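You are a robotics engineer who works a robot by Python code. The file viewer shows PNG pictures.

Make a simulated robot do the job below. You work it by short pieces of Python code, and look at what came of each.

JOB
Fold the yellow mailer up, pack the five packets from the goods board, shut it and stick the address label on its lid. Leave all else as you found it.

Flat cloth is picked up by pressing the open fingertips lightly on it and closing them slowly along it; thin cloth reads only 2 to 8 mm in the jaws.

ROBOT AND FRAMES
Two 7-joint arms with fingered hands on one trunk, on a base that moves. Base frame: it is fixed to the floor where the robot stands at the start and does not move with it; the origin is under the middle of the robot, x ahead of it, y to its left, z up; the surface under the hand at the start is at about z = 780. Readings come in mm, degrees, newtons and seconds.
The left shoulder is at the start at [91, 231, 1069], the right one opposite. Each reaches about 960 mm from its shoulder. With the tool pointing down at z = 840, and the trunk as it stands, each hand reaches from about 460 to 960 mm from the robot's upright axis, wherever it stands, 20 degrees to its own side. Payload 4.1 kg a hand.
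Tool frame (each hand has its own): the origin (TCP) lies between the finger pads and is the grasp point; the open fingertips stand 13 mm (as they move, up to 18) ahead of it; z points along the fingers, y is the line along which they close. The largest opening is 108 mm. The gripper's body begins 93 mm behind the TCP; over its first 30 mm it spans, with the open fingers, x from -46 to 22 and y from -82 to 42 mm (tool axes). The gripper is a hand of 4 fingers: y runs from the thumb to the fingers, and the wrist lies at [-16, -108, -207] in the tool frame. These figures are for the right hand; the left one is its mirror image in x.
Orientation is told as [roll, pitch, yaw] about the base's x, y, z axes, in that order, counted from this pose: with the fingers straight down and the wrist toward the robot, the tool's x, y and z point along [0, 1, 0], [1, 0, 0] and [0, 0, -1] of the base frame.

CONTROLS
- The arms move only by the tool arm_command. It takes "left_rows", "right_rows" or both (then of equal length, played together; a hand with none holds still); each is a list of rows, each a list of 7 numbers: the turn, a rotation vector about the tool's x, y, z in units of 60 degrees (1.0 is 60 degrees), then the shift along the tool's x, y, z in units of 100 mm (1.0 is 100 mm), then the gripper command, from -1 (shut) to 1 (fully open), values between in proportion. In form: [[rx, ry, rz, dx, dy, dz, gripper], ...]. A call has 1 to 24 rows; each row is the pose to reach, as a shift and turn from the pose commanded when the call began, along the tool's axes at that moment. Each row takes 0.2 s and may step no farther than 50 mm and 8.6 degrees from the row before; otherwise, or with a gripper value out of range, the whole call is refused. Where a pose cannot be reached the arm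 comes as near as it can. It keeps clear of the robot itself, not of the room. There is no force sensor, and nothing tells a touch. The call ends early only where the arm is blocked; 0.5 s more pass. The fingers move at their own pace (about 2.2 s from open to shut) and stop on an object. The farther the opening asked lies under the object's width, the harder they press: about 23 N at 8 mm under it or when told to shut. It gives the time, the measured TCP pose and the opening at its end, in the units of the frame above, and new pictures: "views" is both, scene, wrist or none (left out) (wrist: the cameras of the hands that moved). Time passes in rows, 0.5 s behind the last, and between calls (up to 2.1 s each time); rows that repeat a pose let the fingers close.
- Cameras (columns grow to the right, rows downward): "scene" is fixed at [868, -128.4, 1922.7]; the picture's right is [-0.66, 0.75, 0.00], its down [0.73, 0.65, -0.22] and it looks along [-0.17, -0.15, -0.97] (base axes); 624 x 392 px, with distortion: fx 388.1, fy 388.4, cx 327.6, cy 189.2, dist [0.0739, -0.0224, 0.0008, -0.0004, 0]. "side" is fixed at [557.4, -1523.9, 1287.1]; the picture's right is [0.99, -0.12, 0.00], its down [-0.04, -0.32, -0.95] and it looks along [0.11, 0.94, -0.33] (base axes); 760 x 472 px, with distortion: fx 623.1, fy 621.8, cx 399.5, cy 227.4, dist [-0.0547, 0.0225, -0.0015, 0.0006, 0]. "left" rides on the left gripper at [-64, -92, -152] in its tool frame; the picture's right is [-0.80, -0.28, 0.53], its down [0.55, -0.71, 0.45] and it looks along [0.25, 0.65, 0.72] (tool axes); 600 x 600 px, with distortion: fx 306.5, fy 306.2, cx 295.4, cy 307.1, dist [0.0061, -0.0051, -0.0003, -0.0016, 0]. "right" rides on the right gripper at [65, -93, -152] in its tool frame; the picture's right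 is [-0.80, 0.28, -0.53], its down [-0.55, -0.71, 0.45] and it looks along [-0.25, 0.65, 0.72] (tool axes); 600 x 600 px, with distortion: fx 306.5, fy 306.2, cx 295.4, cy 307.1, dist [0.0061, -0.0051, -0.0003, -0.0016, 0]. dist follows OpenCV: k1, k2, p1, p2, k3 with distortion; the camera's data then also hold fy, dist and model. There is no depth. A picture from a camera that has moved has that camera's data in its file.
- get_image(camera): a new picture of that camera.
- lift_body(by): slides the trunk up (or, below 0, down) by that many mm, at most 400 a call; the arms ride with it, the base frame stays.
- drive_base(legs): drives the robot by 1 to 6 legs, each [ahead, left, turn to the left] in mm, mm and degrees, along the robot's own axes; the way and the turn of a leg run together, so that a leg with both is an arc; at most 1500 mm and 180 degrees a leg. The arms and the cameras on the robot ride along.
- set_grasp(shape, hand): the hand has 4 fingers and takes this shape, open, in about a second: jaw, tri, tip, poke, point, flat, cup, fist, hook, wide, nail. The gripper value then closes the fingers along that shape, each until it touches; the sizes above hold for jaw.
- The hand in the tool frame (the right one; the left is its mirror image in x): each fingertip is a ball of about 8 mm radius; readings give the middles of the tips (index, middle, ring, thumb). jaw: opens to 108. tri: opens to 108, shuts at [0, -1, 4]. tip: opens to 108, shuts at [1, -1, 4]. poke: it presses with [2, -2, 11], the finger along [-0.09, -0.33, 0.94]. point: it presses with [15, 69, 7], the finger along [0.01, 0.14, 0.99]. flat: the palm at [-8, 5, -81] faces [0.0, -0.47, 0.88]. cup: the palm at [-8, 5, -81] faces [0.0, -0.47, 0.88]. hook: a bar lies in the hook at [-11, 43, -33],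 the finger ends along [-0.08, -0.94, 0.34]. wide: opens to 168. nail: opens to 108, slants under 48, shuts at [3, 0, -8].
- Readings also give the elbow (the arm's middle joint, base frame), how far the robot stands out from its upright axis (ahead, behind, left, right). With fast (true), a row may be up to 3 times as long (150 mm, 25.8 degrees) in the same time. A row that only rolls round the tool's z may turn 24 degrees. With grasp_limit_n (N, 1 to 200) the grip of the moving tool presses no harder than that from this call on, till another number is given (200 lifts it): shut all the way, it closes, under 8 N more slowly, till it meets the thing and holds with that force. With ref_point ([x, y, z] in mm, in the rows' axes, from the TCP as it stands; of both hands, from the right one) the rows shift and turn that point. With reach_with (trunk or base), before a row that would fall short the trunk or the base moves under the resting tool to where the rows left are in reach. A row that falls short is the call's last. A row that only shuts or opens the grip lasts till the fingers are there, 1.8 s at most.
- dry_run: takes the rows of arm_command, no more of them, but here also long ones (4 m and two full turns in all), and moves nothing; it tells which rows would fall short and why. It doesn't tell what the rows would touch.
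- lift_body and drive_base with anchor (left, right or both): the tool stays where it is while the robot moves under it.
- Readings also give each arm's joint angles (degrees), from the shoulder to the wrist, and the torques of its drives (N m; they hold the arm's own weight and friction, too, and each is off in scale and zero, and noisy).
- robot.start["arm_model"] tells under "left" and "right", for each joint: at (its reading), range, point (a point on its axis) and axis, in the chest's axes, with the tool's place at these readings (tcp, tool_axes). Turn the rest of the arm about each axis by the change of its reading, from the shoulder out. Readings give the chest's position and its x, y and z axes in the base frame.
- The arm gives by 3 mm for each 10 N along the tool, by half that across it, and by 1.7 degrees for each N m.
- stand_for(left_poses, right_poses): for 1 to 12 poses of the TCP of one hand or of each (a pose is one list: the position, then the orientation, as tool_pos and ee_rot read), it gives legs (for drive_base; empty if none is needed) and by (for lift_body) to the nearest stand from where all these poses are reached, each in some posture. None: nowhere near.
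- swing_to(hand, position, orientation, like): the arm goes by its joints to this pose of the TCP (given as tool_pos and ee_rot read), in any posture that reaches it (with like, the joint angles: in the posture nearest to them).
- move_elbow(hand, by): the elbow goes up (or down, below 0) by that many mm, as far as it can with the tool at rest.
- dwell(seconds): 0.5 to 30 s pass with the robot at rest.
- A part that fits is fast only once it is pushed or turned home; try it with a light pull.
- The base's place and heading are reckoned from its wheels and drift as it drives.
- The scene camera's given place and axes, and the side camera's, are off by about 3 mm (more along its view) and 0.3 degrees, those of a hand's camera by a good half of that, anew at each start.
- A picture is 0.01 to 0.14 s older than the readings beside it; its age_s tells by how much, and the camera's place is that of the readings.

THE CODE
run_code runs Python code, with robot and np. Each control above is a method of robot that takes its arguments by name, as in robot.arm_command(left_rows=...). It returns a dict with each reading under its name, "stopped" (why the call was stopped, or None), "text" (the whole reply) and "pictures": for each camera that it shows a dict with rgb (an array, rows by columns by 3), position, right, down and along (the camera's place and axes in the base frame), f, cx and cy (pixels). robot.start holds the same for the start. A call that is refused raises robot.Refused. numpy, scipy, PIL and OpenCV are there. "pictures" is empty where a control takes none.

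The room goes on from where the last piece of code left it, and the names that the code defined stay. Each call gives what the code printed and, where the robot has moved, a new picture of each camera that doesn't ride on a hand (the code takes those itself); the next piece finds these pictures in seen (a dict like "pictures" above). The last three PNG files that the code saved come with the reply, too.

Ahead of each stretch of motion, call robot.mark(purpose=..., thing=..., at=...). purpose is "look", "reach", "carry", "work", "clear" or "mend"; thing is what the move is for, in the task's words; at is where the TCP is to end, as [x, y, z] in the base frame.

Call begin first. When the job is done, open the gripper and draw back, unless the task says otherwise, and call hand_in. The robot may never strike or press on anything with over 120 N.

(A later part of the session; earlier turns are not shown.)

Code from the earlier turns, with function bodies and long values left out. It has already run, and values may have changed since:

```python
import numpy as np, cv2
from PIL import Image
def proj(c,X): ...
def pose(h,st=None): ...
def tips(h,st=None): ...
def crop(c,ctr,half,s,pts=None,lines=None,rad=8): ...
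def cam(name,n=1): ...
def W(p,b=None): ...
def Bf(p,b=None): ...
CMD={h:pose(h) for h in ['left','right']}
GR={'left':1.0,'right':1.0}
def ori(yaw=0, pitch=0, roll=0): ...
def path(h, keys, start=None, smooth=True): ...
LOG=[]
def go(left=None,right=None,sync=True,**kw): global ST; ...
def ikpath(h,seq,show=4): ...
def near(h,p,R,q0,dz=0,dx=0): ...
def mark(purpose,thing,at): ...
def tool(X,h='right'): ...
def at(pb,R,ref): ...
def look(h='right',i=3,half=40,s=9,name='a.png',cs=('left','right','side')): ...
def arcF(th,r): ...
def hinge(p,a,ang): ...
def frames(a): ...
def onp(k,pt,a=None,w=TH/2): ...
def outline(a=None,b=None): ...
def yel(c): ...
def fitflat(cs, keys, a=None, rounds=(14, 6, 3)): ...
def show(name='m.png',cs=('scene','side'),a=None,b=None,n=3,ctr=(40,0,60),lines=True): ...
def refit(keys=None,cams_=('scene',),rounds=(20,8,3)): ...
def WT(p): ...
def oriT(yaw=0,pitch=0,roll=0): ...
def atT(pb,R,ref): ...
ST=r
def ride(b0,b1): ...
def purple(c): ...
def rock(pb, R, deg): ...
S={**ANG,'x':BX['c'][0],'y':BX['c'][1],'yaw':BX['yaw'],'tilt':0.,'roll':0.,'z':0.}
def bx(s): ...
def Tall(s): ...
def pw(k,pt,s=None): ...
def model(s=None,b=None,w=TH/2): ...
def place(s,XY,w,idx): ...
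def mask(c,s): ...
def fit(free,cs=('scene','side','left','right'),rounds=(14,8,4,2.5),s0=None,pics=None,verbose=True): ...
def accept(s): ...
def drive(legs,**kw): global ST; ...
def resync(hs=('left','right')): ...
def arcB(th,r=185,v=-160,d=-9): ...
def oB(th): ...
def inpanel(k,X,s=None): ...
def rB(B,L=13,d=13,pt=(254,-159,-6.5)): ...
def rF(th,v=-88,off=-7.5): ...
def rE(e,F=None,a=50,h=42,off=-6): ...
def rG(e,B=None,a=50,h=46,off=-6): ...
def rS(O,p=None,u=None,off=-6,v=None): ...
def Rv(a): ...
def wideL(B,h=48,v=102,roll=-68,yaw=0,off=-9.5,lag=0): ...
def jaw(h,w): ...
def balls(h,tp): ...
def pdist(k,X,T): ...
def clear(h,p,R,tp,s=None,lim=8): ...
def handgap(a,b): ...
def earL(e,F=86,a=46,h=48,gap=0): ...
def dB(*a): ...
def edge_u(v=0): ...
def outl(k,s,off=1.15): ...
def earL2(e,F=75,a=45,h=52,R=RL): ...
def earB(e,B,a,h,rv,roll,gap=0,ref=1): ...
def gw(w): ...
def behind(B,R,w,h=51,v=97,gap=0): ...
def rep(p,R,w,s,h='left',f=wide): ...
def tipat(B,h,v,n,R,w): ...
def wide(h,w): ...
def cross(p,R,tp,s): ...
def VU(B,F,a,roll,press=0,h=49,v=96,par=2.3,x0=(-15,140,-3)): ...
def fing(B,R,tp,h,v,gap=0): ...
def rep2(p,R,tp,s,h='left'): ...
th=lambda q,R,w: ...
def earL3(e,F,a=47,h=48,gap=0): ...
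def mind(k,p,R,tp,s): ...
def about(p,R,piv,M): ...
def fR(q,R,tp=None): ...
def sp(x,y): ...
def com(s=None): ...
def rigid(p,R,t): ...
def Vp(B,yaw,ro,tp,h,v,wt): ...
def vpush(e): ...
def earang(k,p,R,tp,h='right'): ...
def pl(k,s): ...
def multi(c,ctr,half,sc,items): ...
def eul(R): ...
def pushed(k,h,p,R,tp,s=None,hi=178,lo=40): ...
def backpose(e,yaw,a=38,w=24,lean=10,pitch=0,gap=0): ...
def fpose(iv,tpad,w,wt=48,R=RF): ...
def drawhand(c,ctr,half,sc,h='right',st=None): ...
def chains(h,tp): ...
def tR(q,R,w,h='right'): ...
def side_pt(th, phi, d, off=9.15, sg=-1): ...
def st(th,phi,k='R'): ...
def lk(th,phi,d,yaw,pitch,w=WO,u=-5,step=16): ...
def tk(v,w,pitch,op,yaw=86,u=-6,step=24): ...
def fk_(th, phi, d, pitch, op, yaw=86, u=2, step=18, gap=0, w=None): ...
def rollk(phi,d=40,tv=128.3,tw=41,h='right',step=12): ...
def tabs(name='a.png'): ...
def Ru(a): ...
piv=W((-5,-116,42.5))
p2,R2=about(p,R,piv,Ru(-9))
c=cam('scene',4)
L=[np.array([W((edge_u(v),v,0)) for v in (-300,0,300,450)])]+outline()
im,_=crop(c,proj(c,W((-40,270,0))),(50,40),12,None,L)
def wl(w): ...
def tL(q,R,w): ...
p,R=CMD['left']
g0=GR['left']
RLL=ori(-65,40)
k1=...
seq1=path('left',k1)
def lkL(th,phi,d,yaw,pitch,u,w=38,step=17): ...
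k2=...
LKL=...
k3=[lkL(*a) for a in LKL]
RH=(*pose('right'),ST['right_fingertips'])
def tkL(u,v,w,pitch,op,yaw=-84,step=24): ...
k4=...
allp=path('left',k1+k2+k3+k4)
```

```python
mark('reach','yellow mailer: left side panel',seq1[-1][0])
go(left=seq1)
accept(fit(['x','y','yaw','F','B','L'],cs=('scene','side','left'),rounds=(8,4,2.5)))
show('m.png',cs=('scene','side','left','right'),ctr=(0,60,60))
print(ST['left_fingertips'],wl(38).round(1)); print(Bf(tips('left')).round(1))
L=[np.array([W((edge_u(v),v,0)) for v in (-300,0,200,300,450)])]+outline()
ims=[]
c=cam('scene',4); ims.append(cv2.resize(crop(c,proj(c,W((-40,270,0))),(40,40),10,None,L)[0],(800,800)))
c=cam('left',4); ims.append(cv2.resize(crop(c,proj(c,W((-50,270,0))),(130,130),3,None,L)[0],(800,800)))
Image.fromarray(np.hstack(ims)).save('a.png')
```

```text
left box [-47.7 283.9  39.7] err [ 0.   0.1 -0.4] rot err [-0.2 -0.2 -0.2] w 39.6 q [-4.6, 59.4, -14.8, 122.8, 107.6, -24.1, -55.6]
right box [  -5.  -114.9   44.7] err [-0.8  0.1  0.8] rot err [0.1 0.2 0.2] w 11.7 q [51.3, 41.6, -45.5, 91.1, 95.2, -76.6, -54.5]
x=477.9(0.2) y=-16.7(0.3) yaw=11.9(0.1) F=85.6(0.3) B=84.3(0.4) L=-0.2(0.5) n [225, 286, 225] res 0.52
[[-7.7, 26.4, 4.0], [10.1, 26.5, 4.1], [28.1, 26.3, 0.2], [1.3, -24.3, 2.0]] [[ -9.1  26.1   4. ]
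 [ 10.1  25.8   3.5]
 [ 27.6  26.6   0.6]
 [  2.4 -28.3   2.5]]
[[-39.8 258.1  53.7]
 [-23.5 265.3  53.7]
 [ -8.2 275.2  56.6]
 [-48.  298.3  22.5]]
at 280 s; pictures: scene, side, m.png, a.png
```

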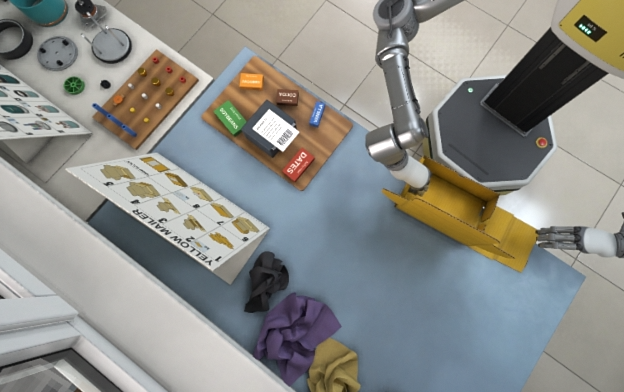

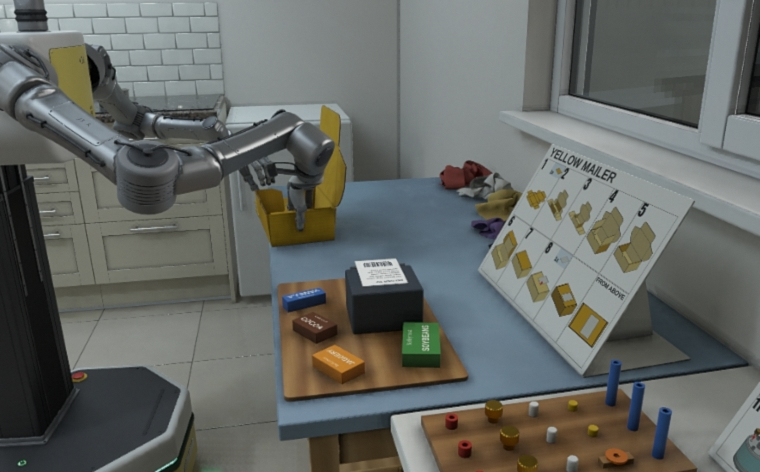

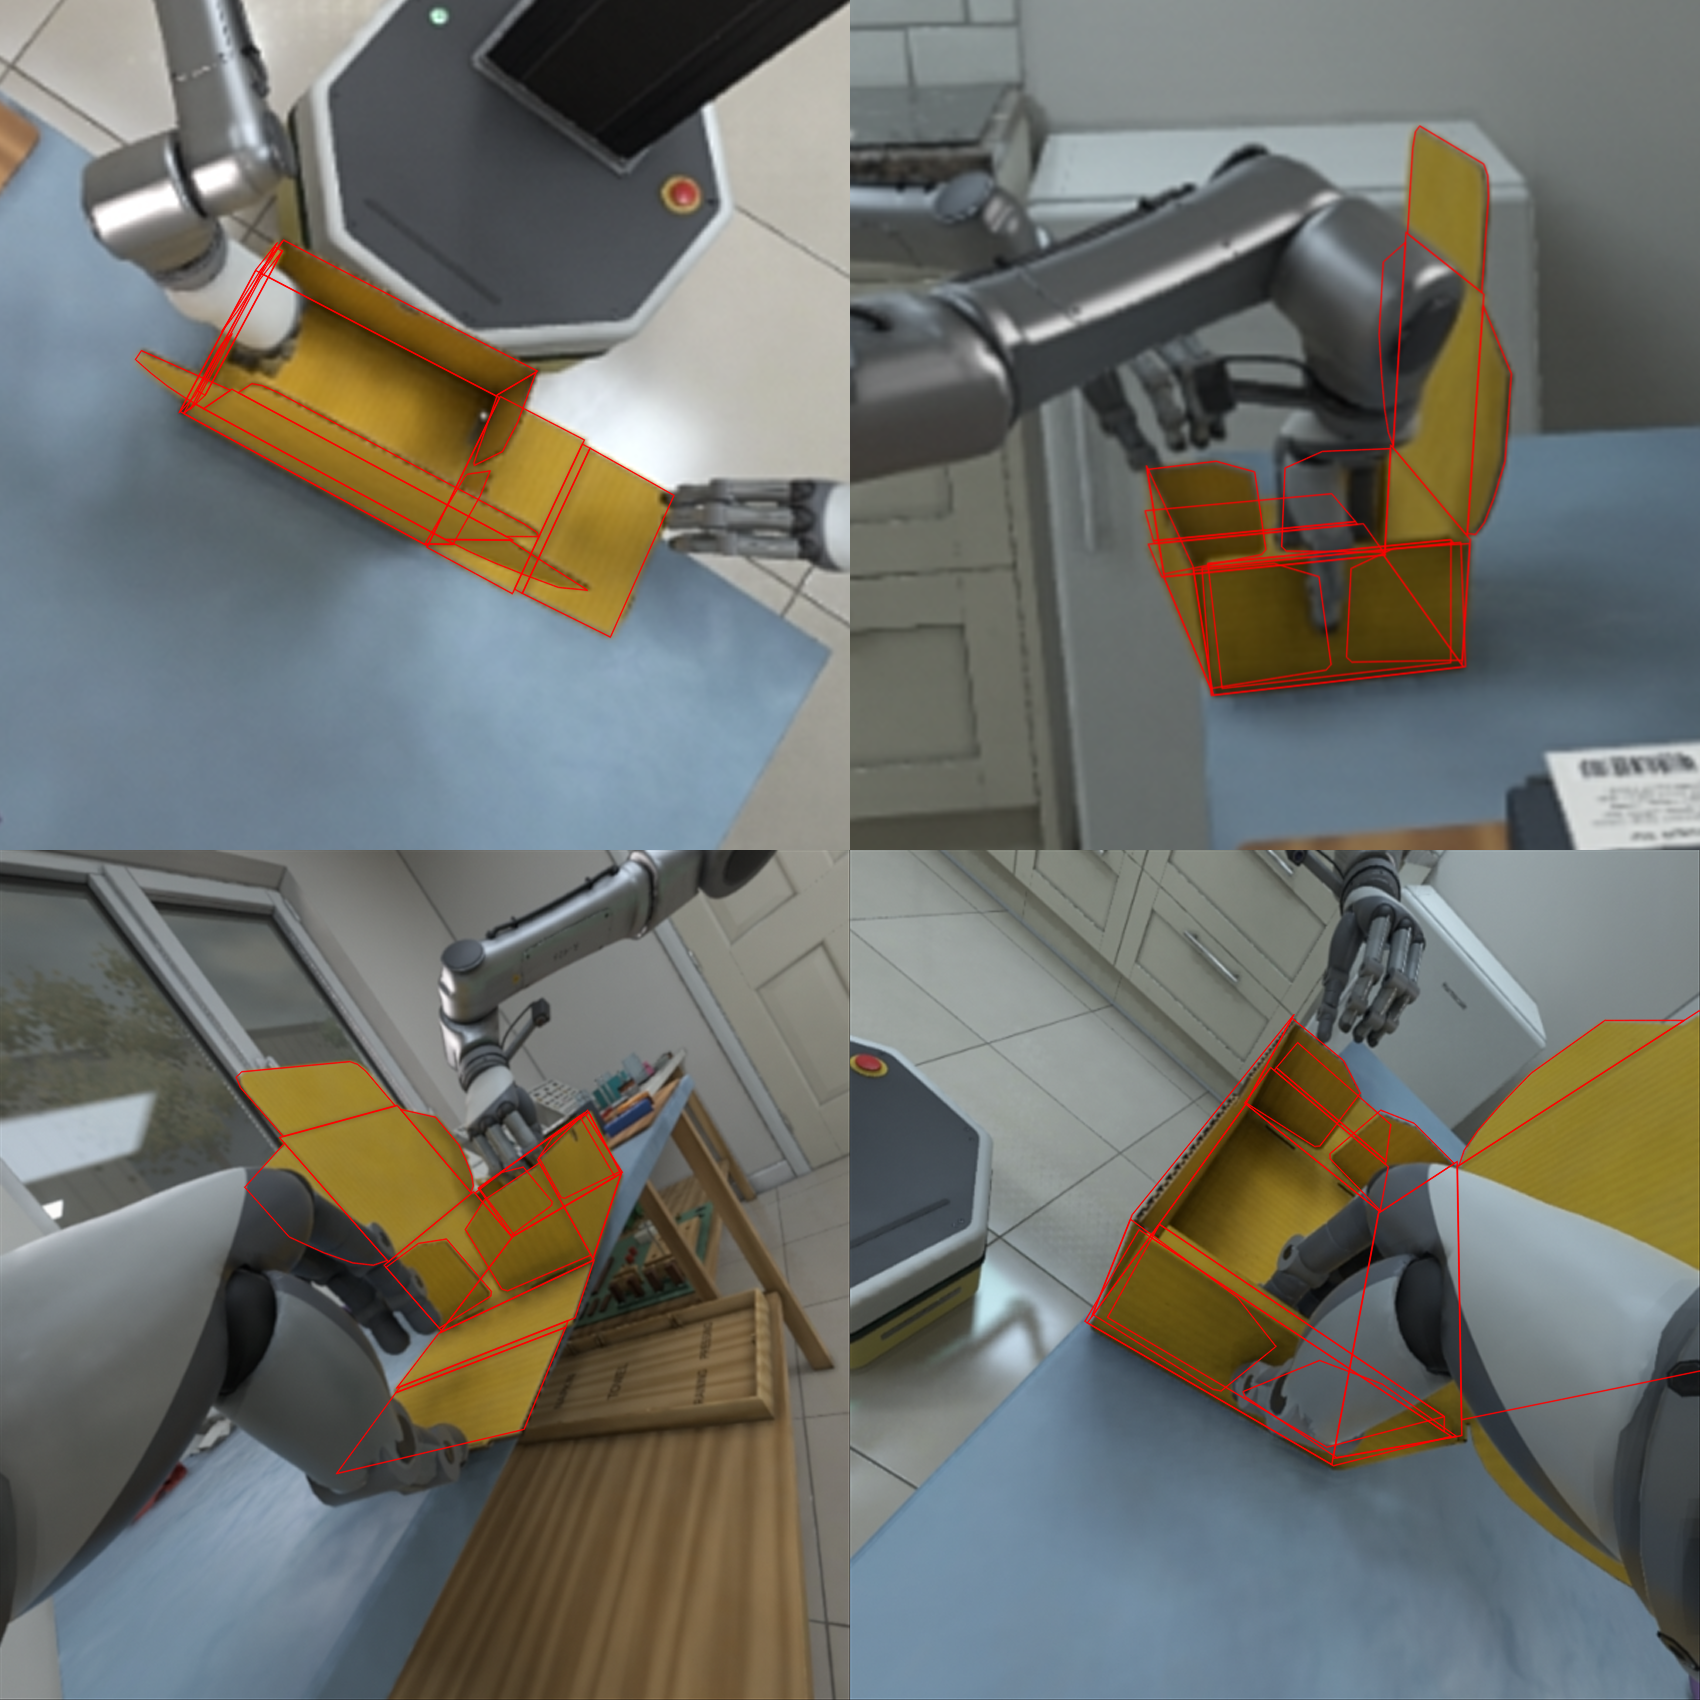

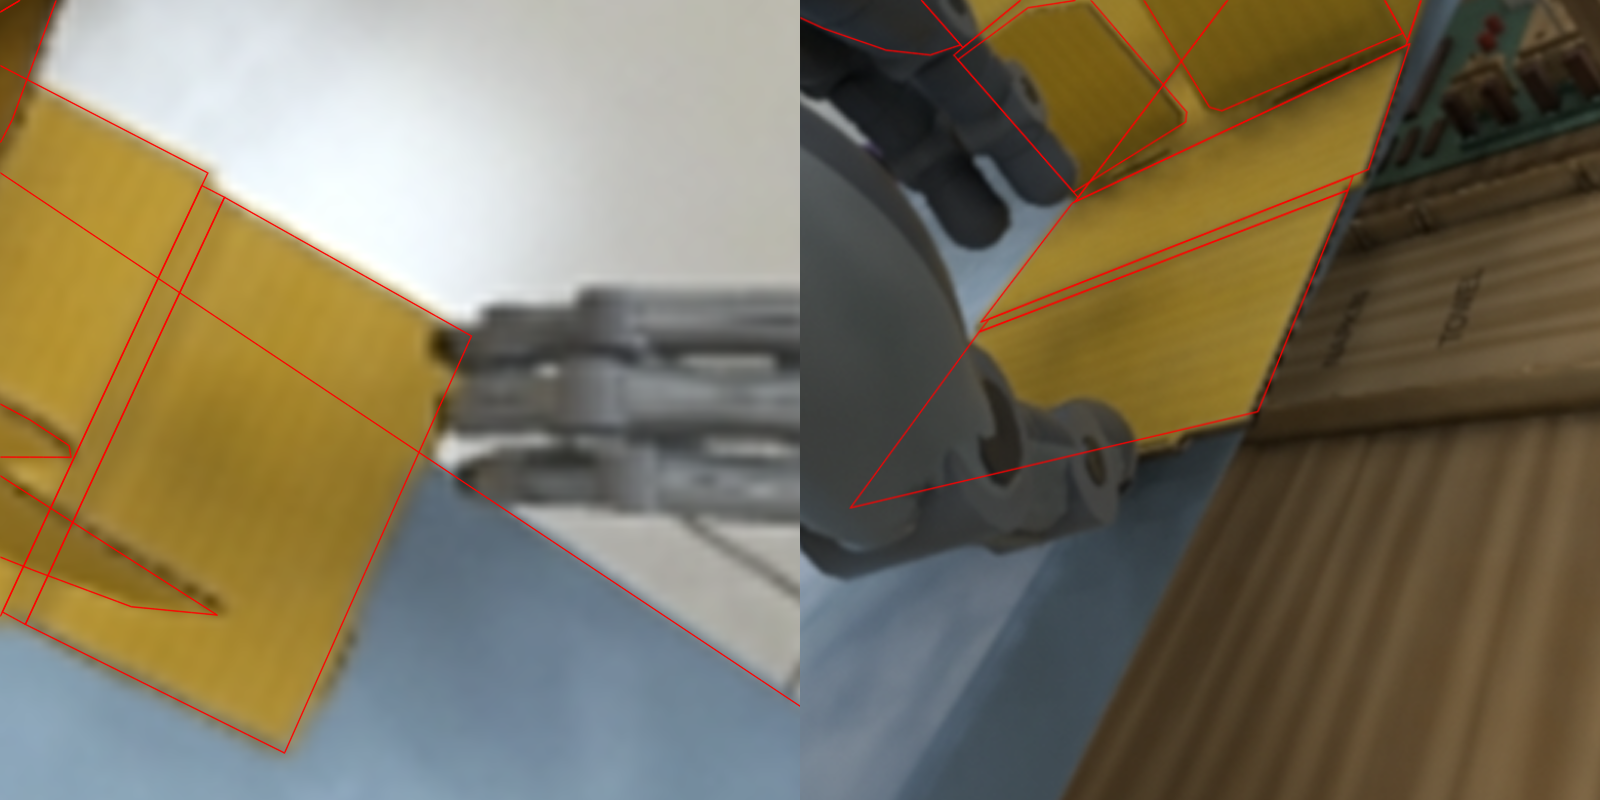

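```python
def wl(w):
    t=jaw('left',w); t[3]+=np.array([-0.5,3.0,0]); return t
print(wl(38).round(1),edge_u(279))
RLL=ori(-65,40)
k2=[(tL((-52,299,-8),RLL,38),RLL,gw(38),16),(tL((-52,287,-14),RLL,38),RLL,gw(38),11),(tL((-52,273,-14),RLL,38),RLL,gw(38),11)]
LKL[0]=(5,0,70,-65,40,-52); LKL[1]=(18,0,68,-65,39,-52)
k3=[lkL(*a) for a in LKL]
s2=path('left',k2); s3=path('left',k3[:4],start=s2[-1])
mark('reach','yellow mailer: left side panel',s2[-1][0])
if go(left=s2):
    mark('work','yellow mailer: left side wall',s3[-1][0]); go(left=s3)
S.update(st(42,0,'L'))
accept(fit(['x','y','yaw','F','B','L','oL'],cs=('scene','side','left'),rounds=(8,4,2.5)))
show('m.png',cs=('scene','side','left','right'),ctr=(0,60,60))
```

```text
[[ -9.1  26.8   3.9]
 [ 10.2  27.    4. ]
 [ 28.4  26.9   0.1]
 [  1.4 -24.4   2.4]] -30.003494520912206
left box [-45.5 256.3   4.1] err [ 0.5 -0.7  0.6] rot err [-0.1 -0.2 -0.2] w 37.6 q [-2.4, 55.9, -21.4, 120.3, 103.1, -21.0, -56.3]
right box [  -2.9 -117.1   44.7] err [-0.7  0.1  0.8] rot err [0.2 0.1 0.2] w 11.7 q [51.2, 41.6, -45.5, 91.1, 95.1, -76.5, -54.5]
left box [-40.9 217.1 106.9] err [ 2.6  0.6 -2.8] rot err [ 0.1  0.1 -0.1] w 39.7 q [6.1, 61.3, -24.6, 132.2, 72.4, -23.5, -15.7]
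right box [  -3.1 -118.9   46. ] err [-1.  -1.6  2.1] rot err [0.3 0.3 0.2] w 10.8 q [51.2, 41.7, -45.5, 91.1, 95.2, -76.6, -54.6]
x=481.5(0.3) y=-20.3(0.4) yaw=12.0(0.1) F=82.4(0.5) B=85.9(0.4) L=-3.1(0.7) oL=41.9(0.6) n [154, 265, 81] res 1.14
at 283 s; pictures: scene, side, m.png
```

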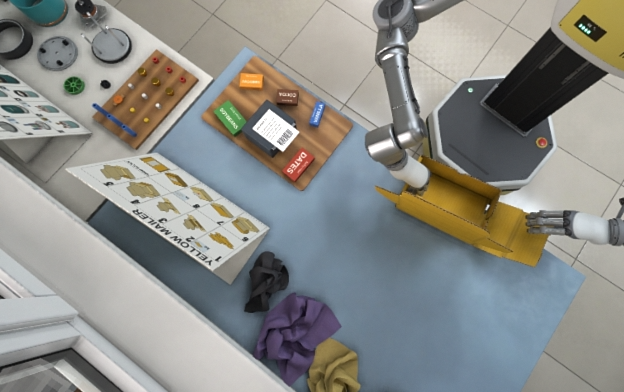

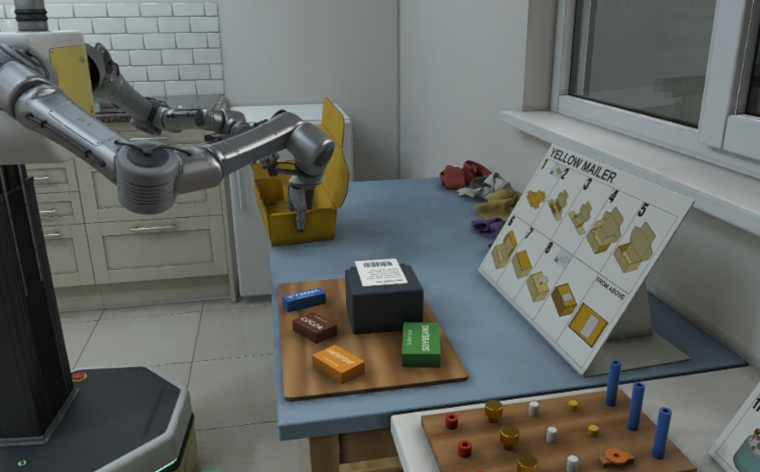

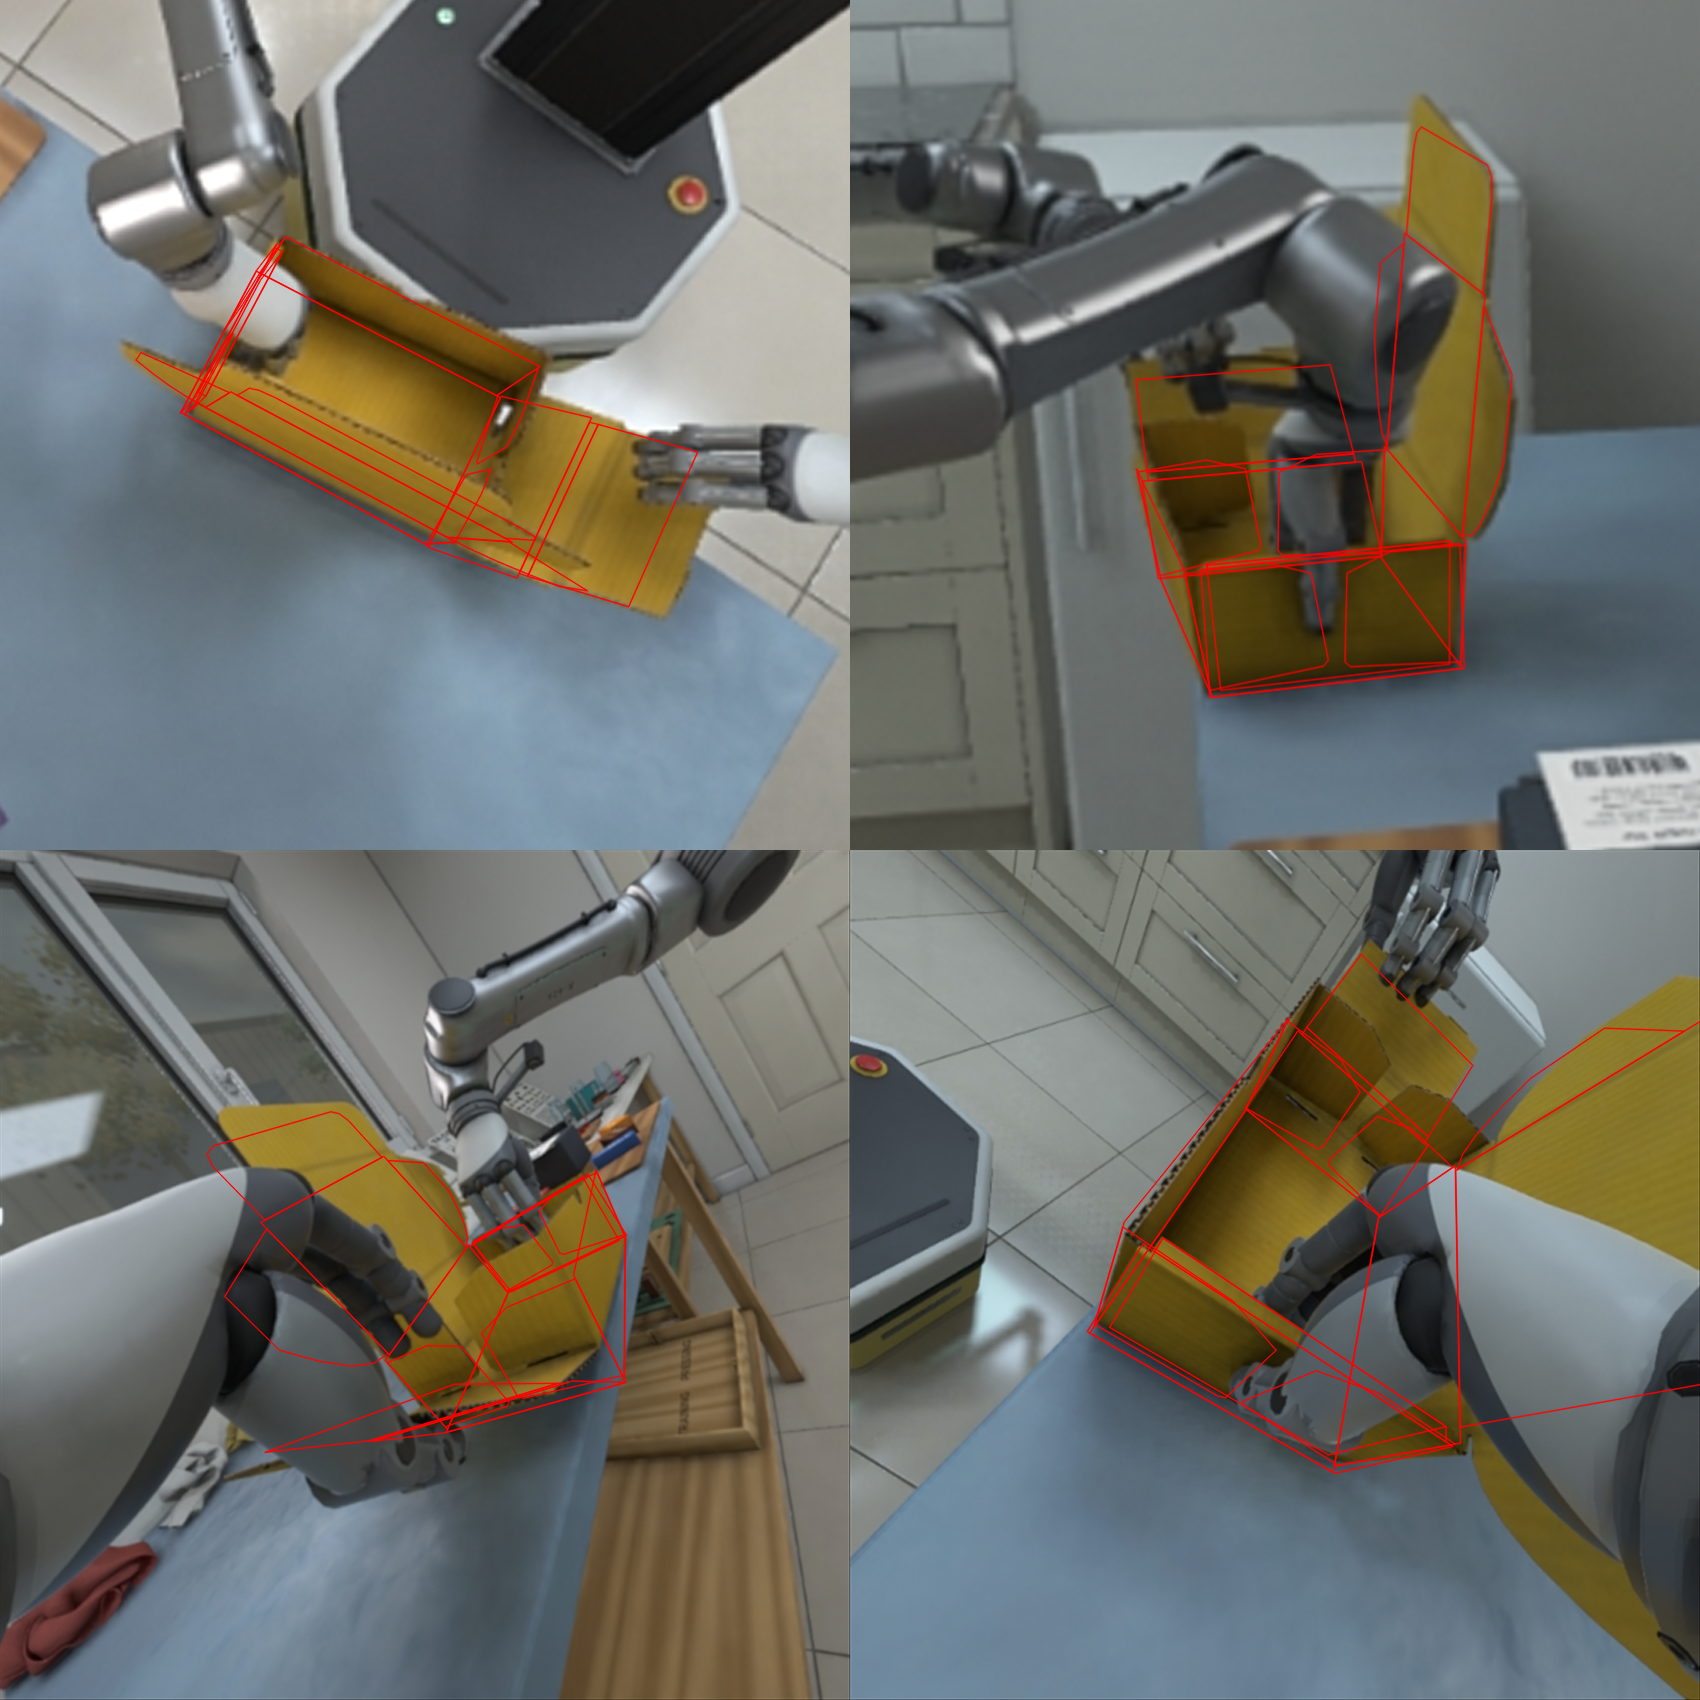

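```python
S.update({'x':478.5,'y':-18.5,'yaw':11.9,'F':85.5,'B':84.3,'L':0,'roll':8,'z':16.4,'oL':19})
s=fit(['x','y','yaw','roll','z','F','B','L','oL','iL'],rounds=(12,8,4,2.5)); S.update(s)
show('m.png',cs=('scene','side','left','right'),ctr=(0,60,60))
print(Bf(tips('left')).round(1),Bf(tips('right')).round(1))
```

```text
x=478.3(0.1) y=-14.3(0.3) yaw=12.2(0.1) roll=7.6(0.1) z=16.1(0.2) F=86.2(0.2) B=84.2(0.3) L=0.3(0.5) oL=16.8(0.6) iL=14.1(1.3) n [223, 291, 189, 172] res 0.56
[[-41.4 196.1 120.3]
 [-24.8 203.3 119.5]
 [ -9.1 212.3 122.5]
 [-48.8 241.1  87.6]] [[ -13.5 -104.1   42.7]
 [   2.6 -102.8   43. ]
 [  21.2 -102.9   47.6]
 [  -7.2 -122.9   44.7]]
at 283 s; pictures: m.png
```

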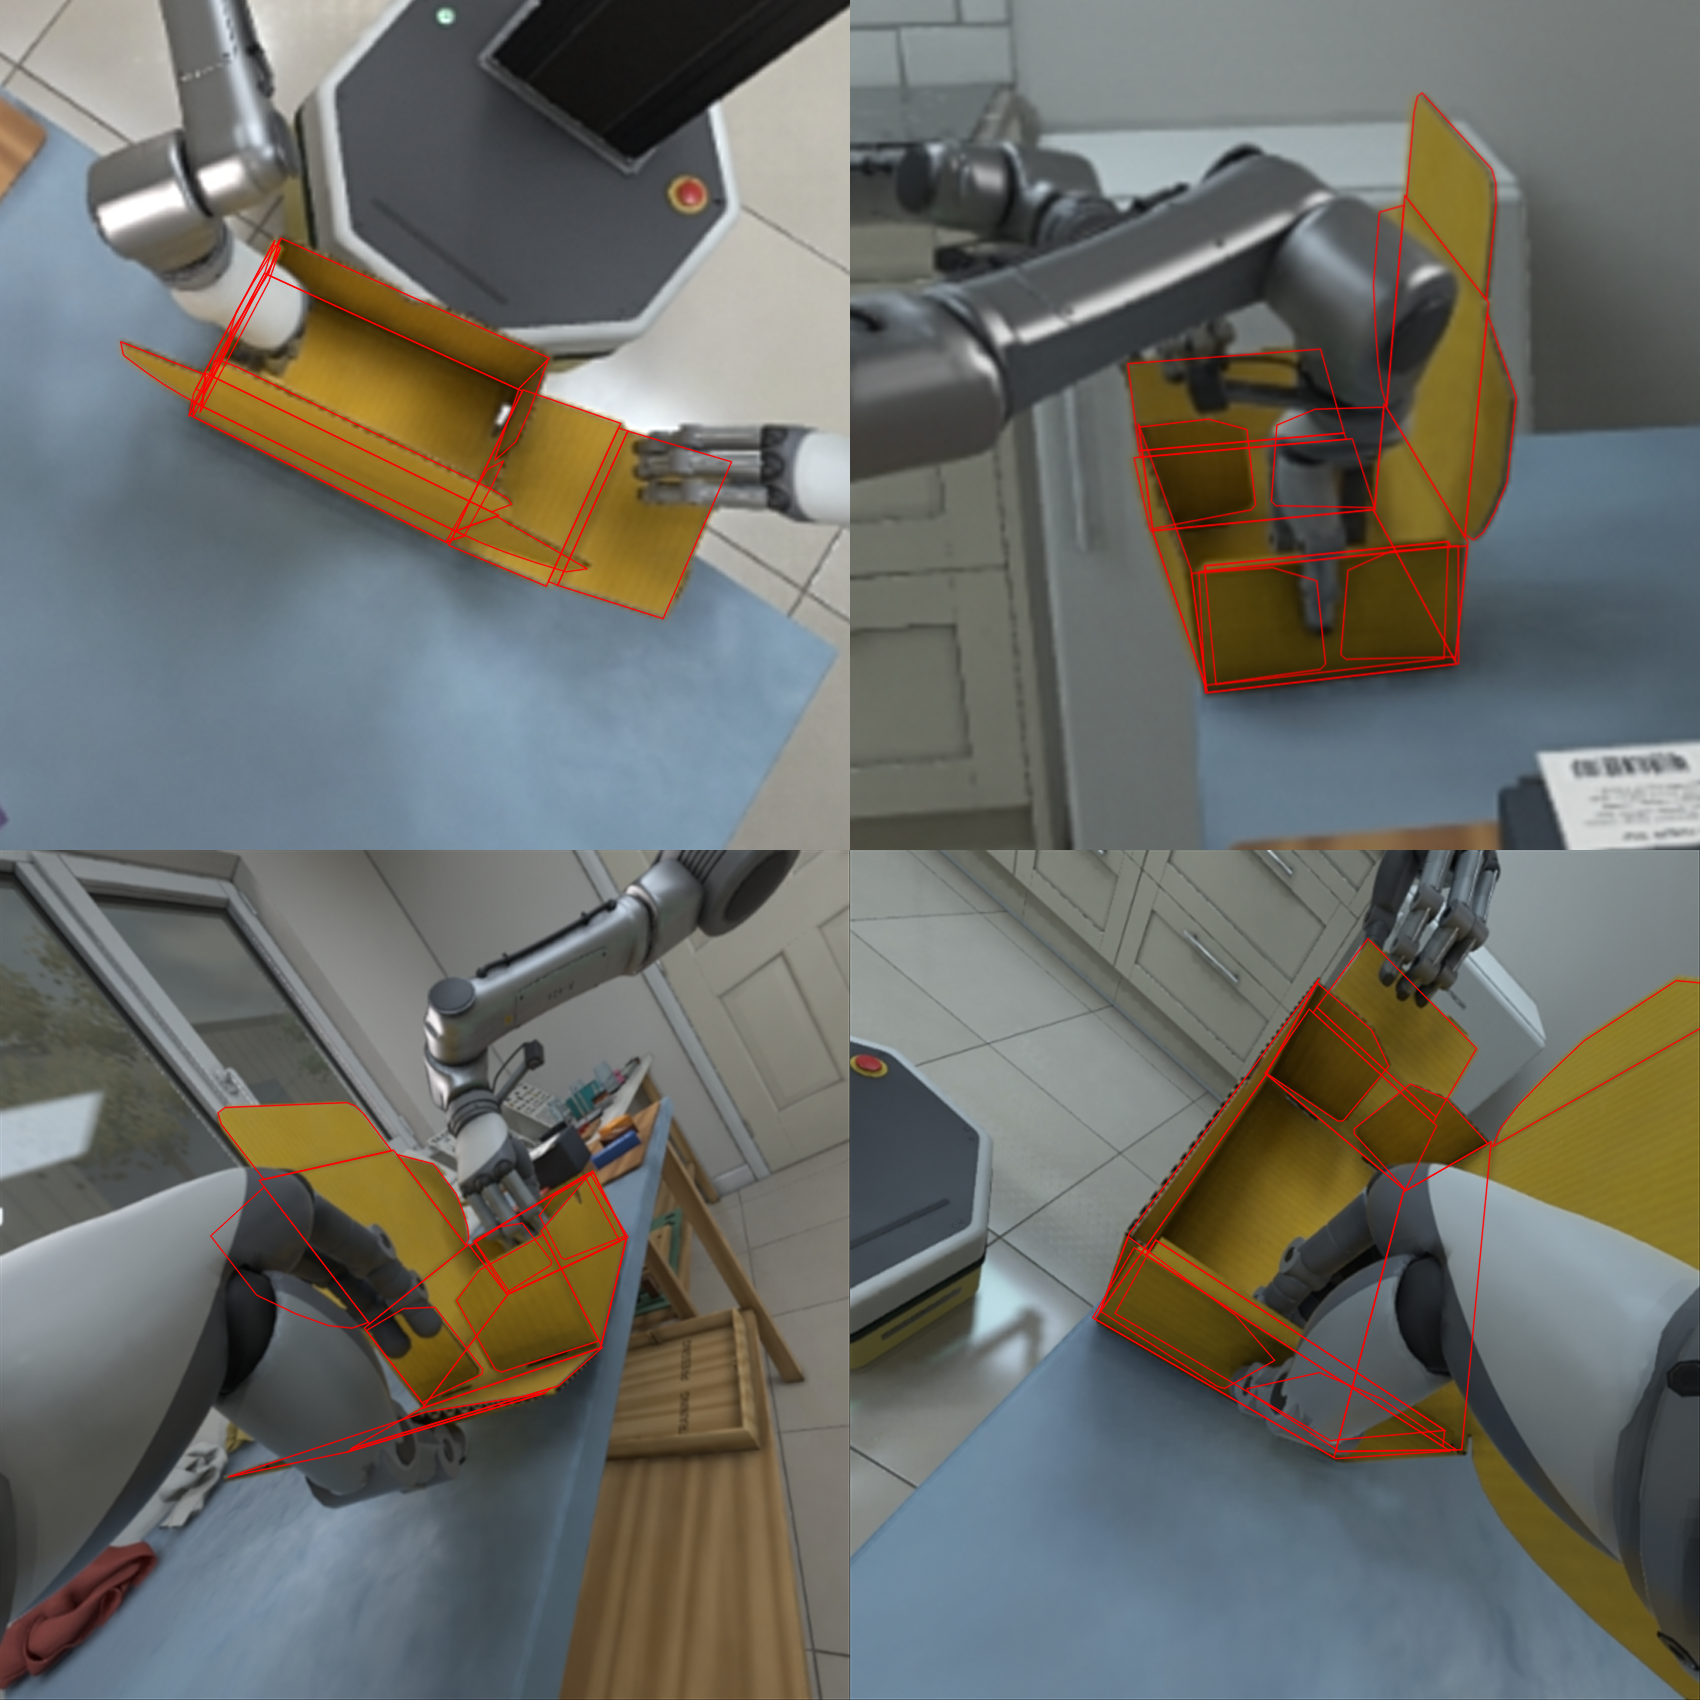

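```python
accept({'x':478.3,'y':-16.3,'yaw':12.1})
print(Bf(tips('left')).round(1))
R1=ori(-70,37); R2=ori(-73,36)
s=path('left',[(tL((-47,219,96),R1,44),R1,gw(44),11),(tL((-45,198,108),R2,48),R2,gw(48),11)])
mark('work','yellow mailer: left side wall',s[-1][0]); go(left=s)
S.update({'roll':4,'z':8.2,'oL':42,'sL':0,'iL':15})
show('m.png',cs=('scene','side','left','right'),ctr=(0,60,60))
```

```text
[[-38.9 191.6 120.3]
 [-22.4 198.8 119.5]
 [ -6.6 207.8 122.5]
 [-46.3 236.6  87.6]]
left box [-40.9 177.5 124.6] err [-0.4  1.4 -2.4] rot err [-0.3  0.  -0. ] w 49.3 q [13.8, 58.9, -28.1, 131.9, 72.8, -28.3, -13.7]
right box [  -4.2 -119.2   45.9] err [-1.  -1.6  2. ] rot err [0.4 0.2 0.2] w 10.0 q [51.2, 41.7, -45.5, 91.1, 95.2, -76.5, -54.6]
at 285 s; pictures: scene, side, m.png
```

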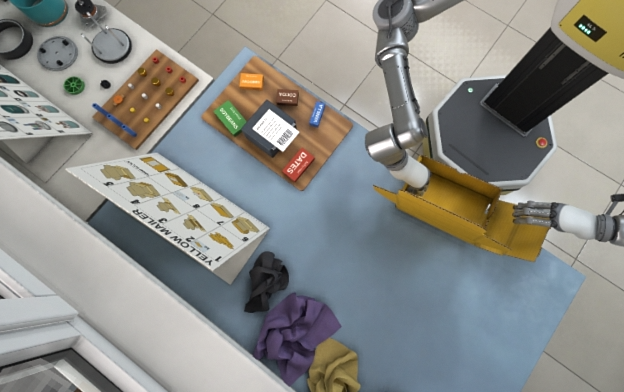

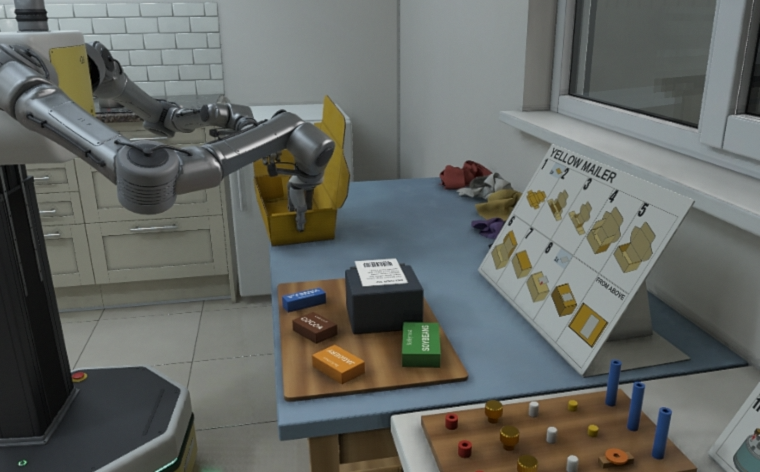

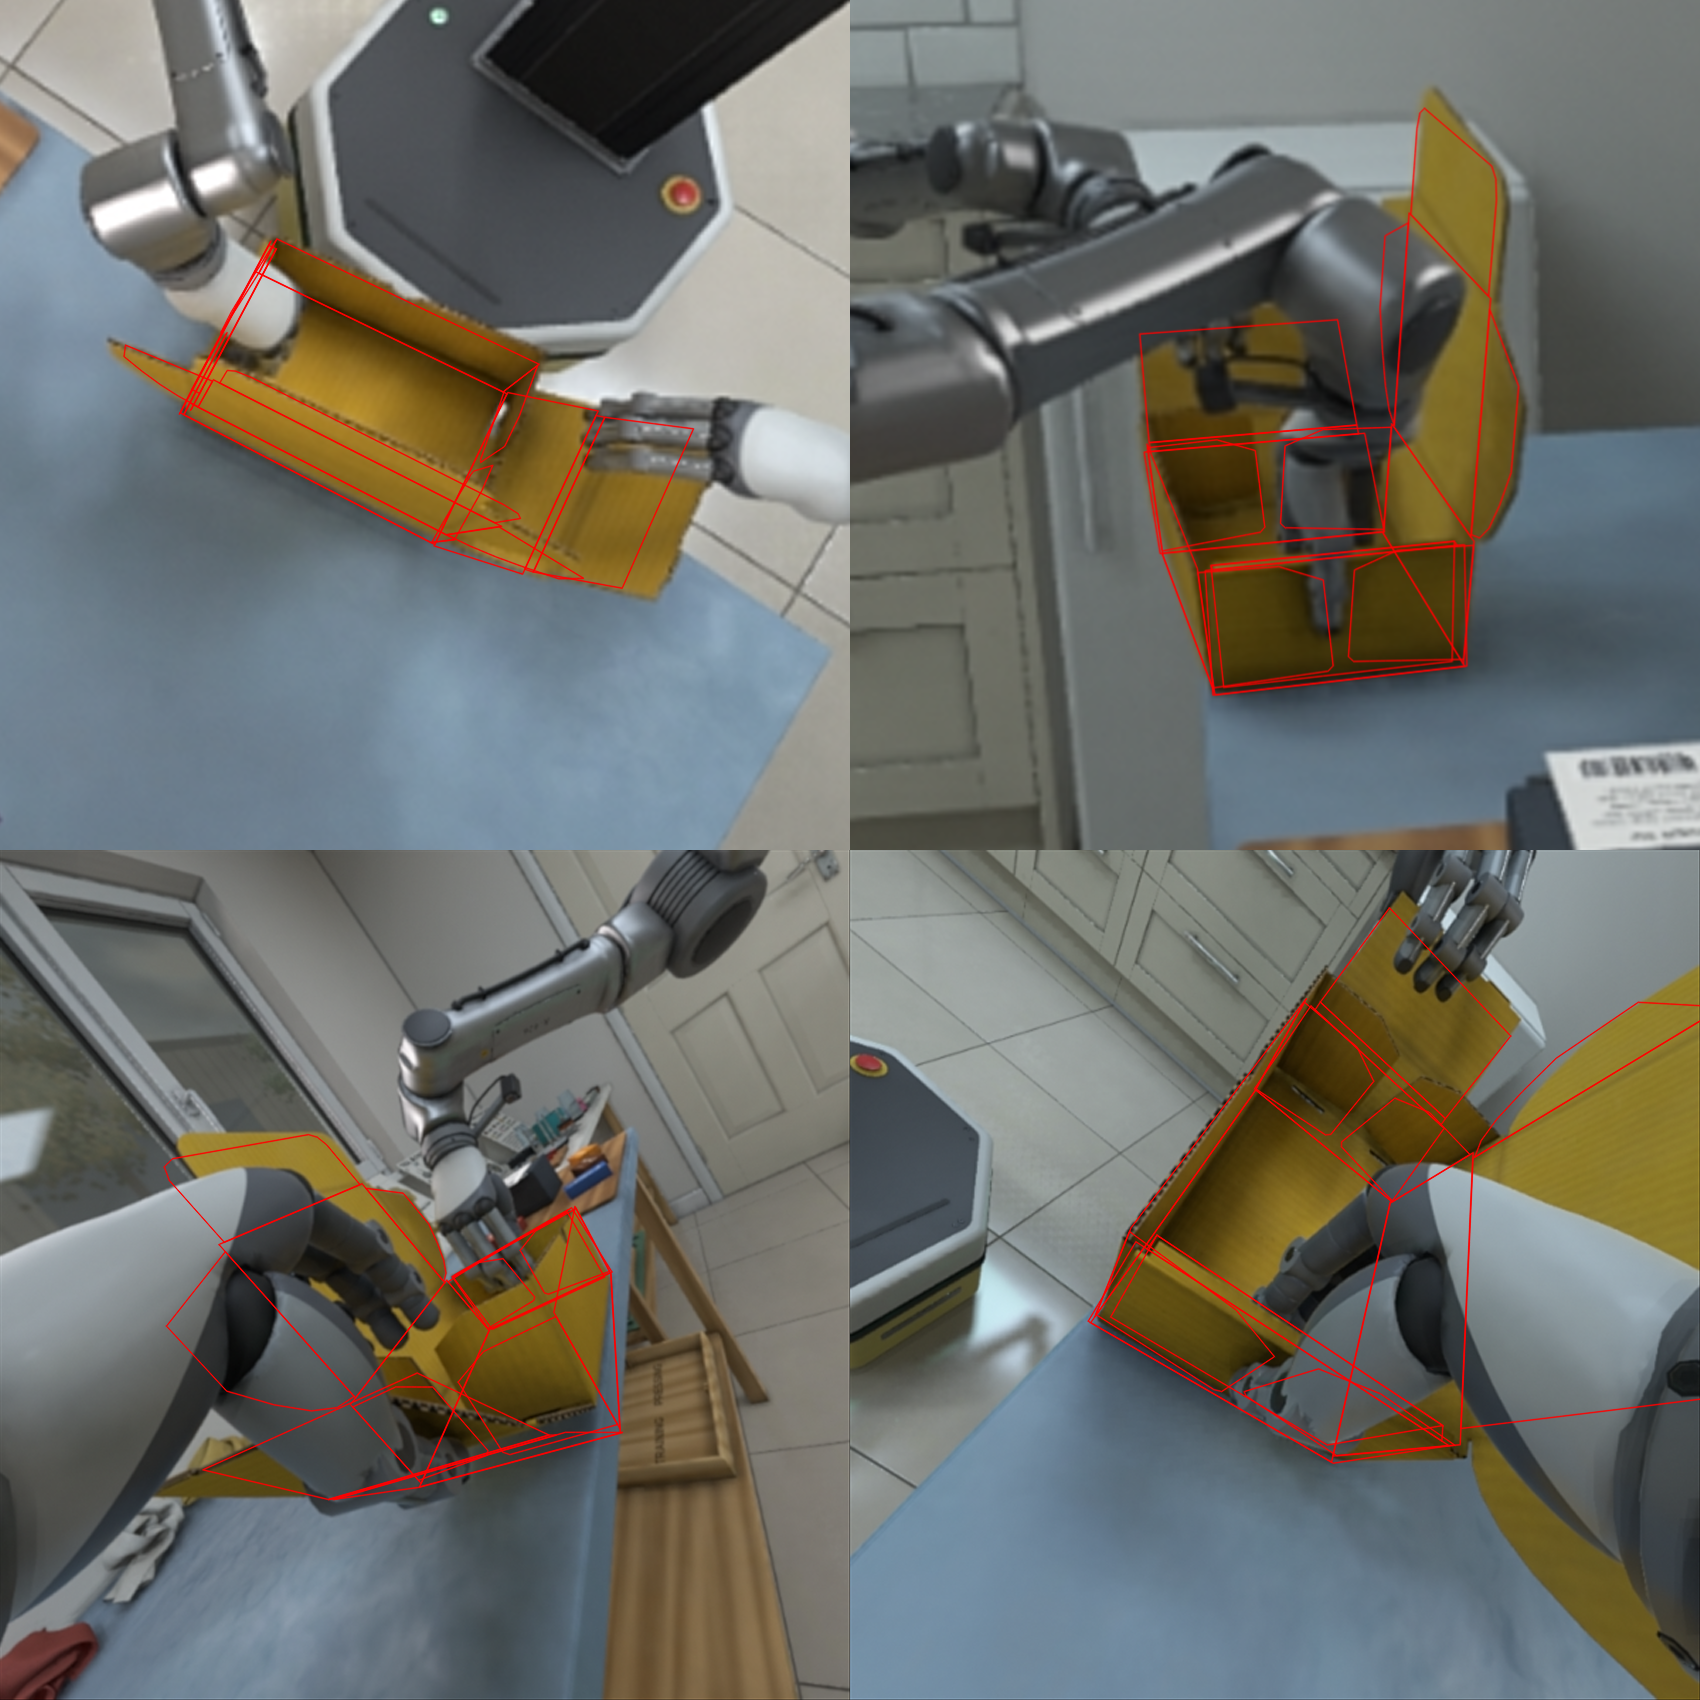

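```python
S.update({'roll':9.5,'z':19.8,'oL':29,'sL':10,'iL':10,'y':-12})
s=fit(['x','y','yaw','roll','z','F','B','L','oL','iL'],rounds=(12,8,4,2.5)); S.update(s)
show('m.png',cs=('scene','side','left','right'),ctr=(0,60,60))
print(Bf(tips('left')).round(1),Bf(tips('right')).round(1))
T=Tall(S); print((np.linalg.inv(T['iL'])@np.r_[tips('left')[3],1]).round(1), clear('left',*pose('left'),ST['left_fingertips'],lim=15))
print([ (r['right_gripper_width'],r['right_joint torques']) for r in LOG[-6:]])
```

```text
x=478.2(0.1) y=-13.4(0.2) yaw=12.3(0.1) roll=9.8(0.1) z=20.1(0.2) F=86.2(0.2) B=84.7(0.3) L=-0.7(0.5) oL=31.3(1.1) iL=-3.4(2.4) n [205, 291, 188, 168] res 0.60
[[-40.4 148.5 139.7]
 [-23.7 154.  139.3]
 [ -6.6 160.1 142.9]
 [-45.8 203.  102.4]] [[ -12.7 -109.1   43. ]
 [   5.8 -108.3   43.1]
 [  23.4 -107.4   47.5]
 [  -5.4 -128.8   43.3]]
[-45.6 220.3 -11.5   1. ] ['sL:thumb3.0 13', 'iL:thumb0.8 -6']
[(14.2, [23.69, 6.84, 9.82, 5.76, 0.98, 0.96, 0.08]), (12.7, [23.5, 6.88, 10.16, 5.06, 0.31, 1.01, 0.03]), (11.7, [22.9, 9.27, 9.39, 3.84, -0.43, 0.38, -0.09]), (11.7, [22.45, 8.91, 9.23, 3.8, -0.31, 0.4, -0.09]), (10.8, [22.31, 7.27, 9.4, 4.8, 0.18, 0.58, -0.09]), (10.0, [21.98, 7.31, 9.08, 4.29, 0.22, 0.58, 0.0])]
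at 285 s; pictures: m.png
```

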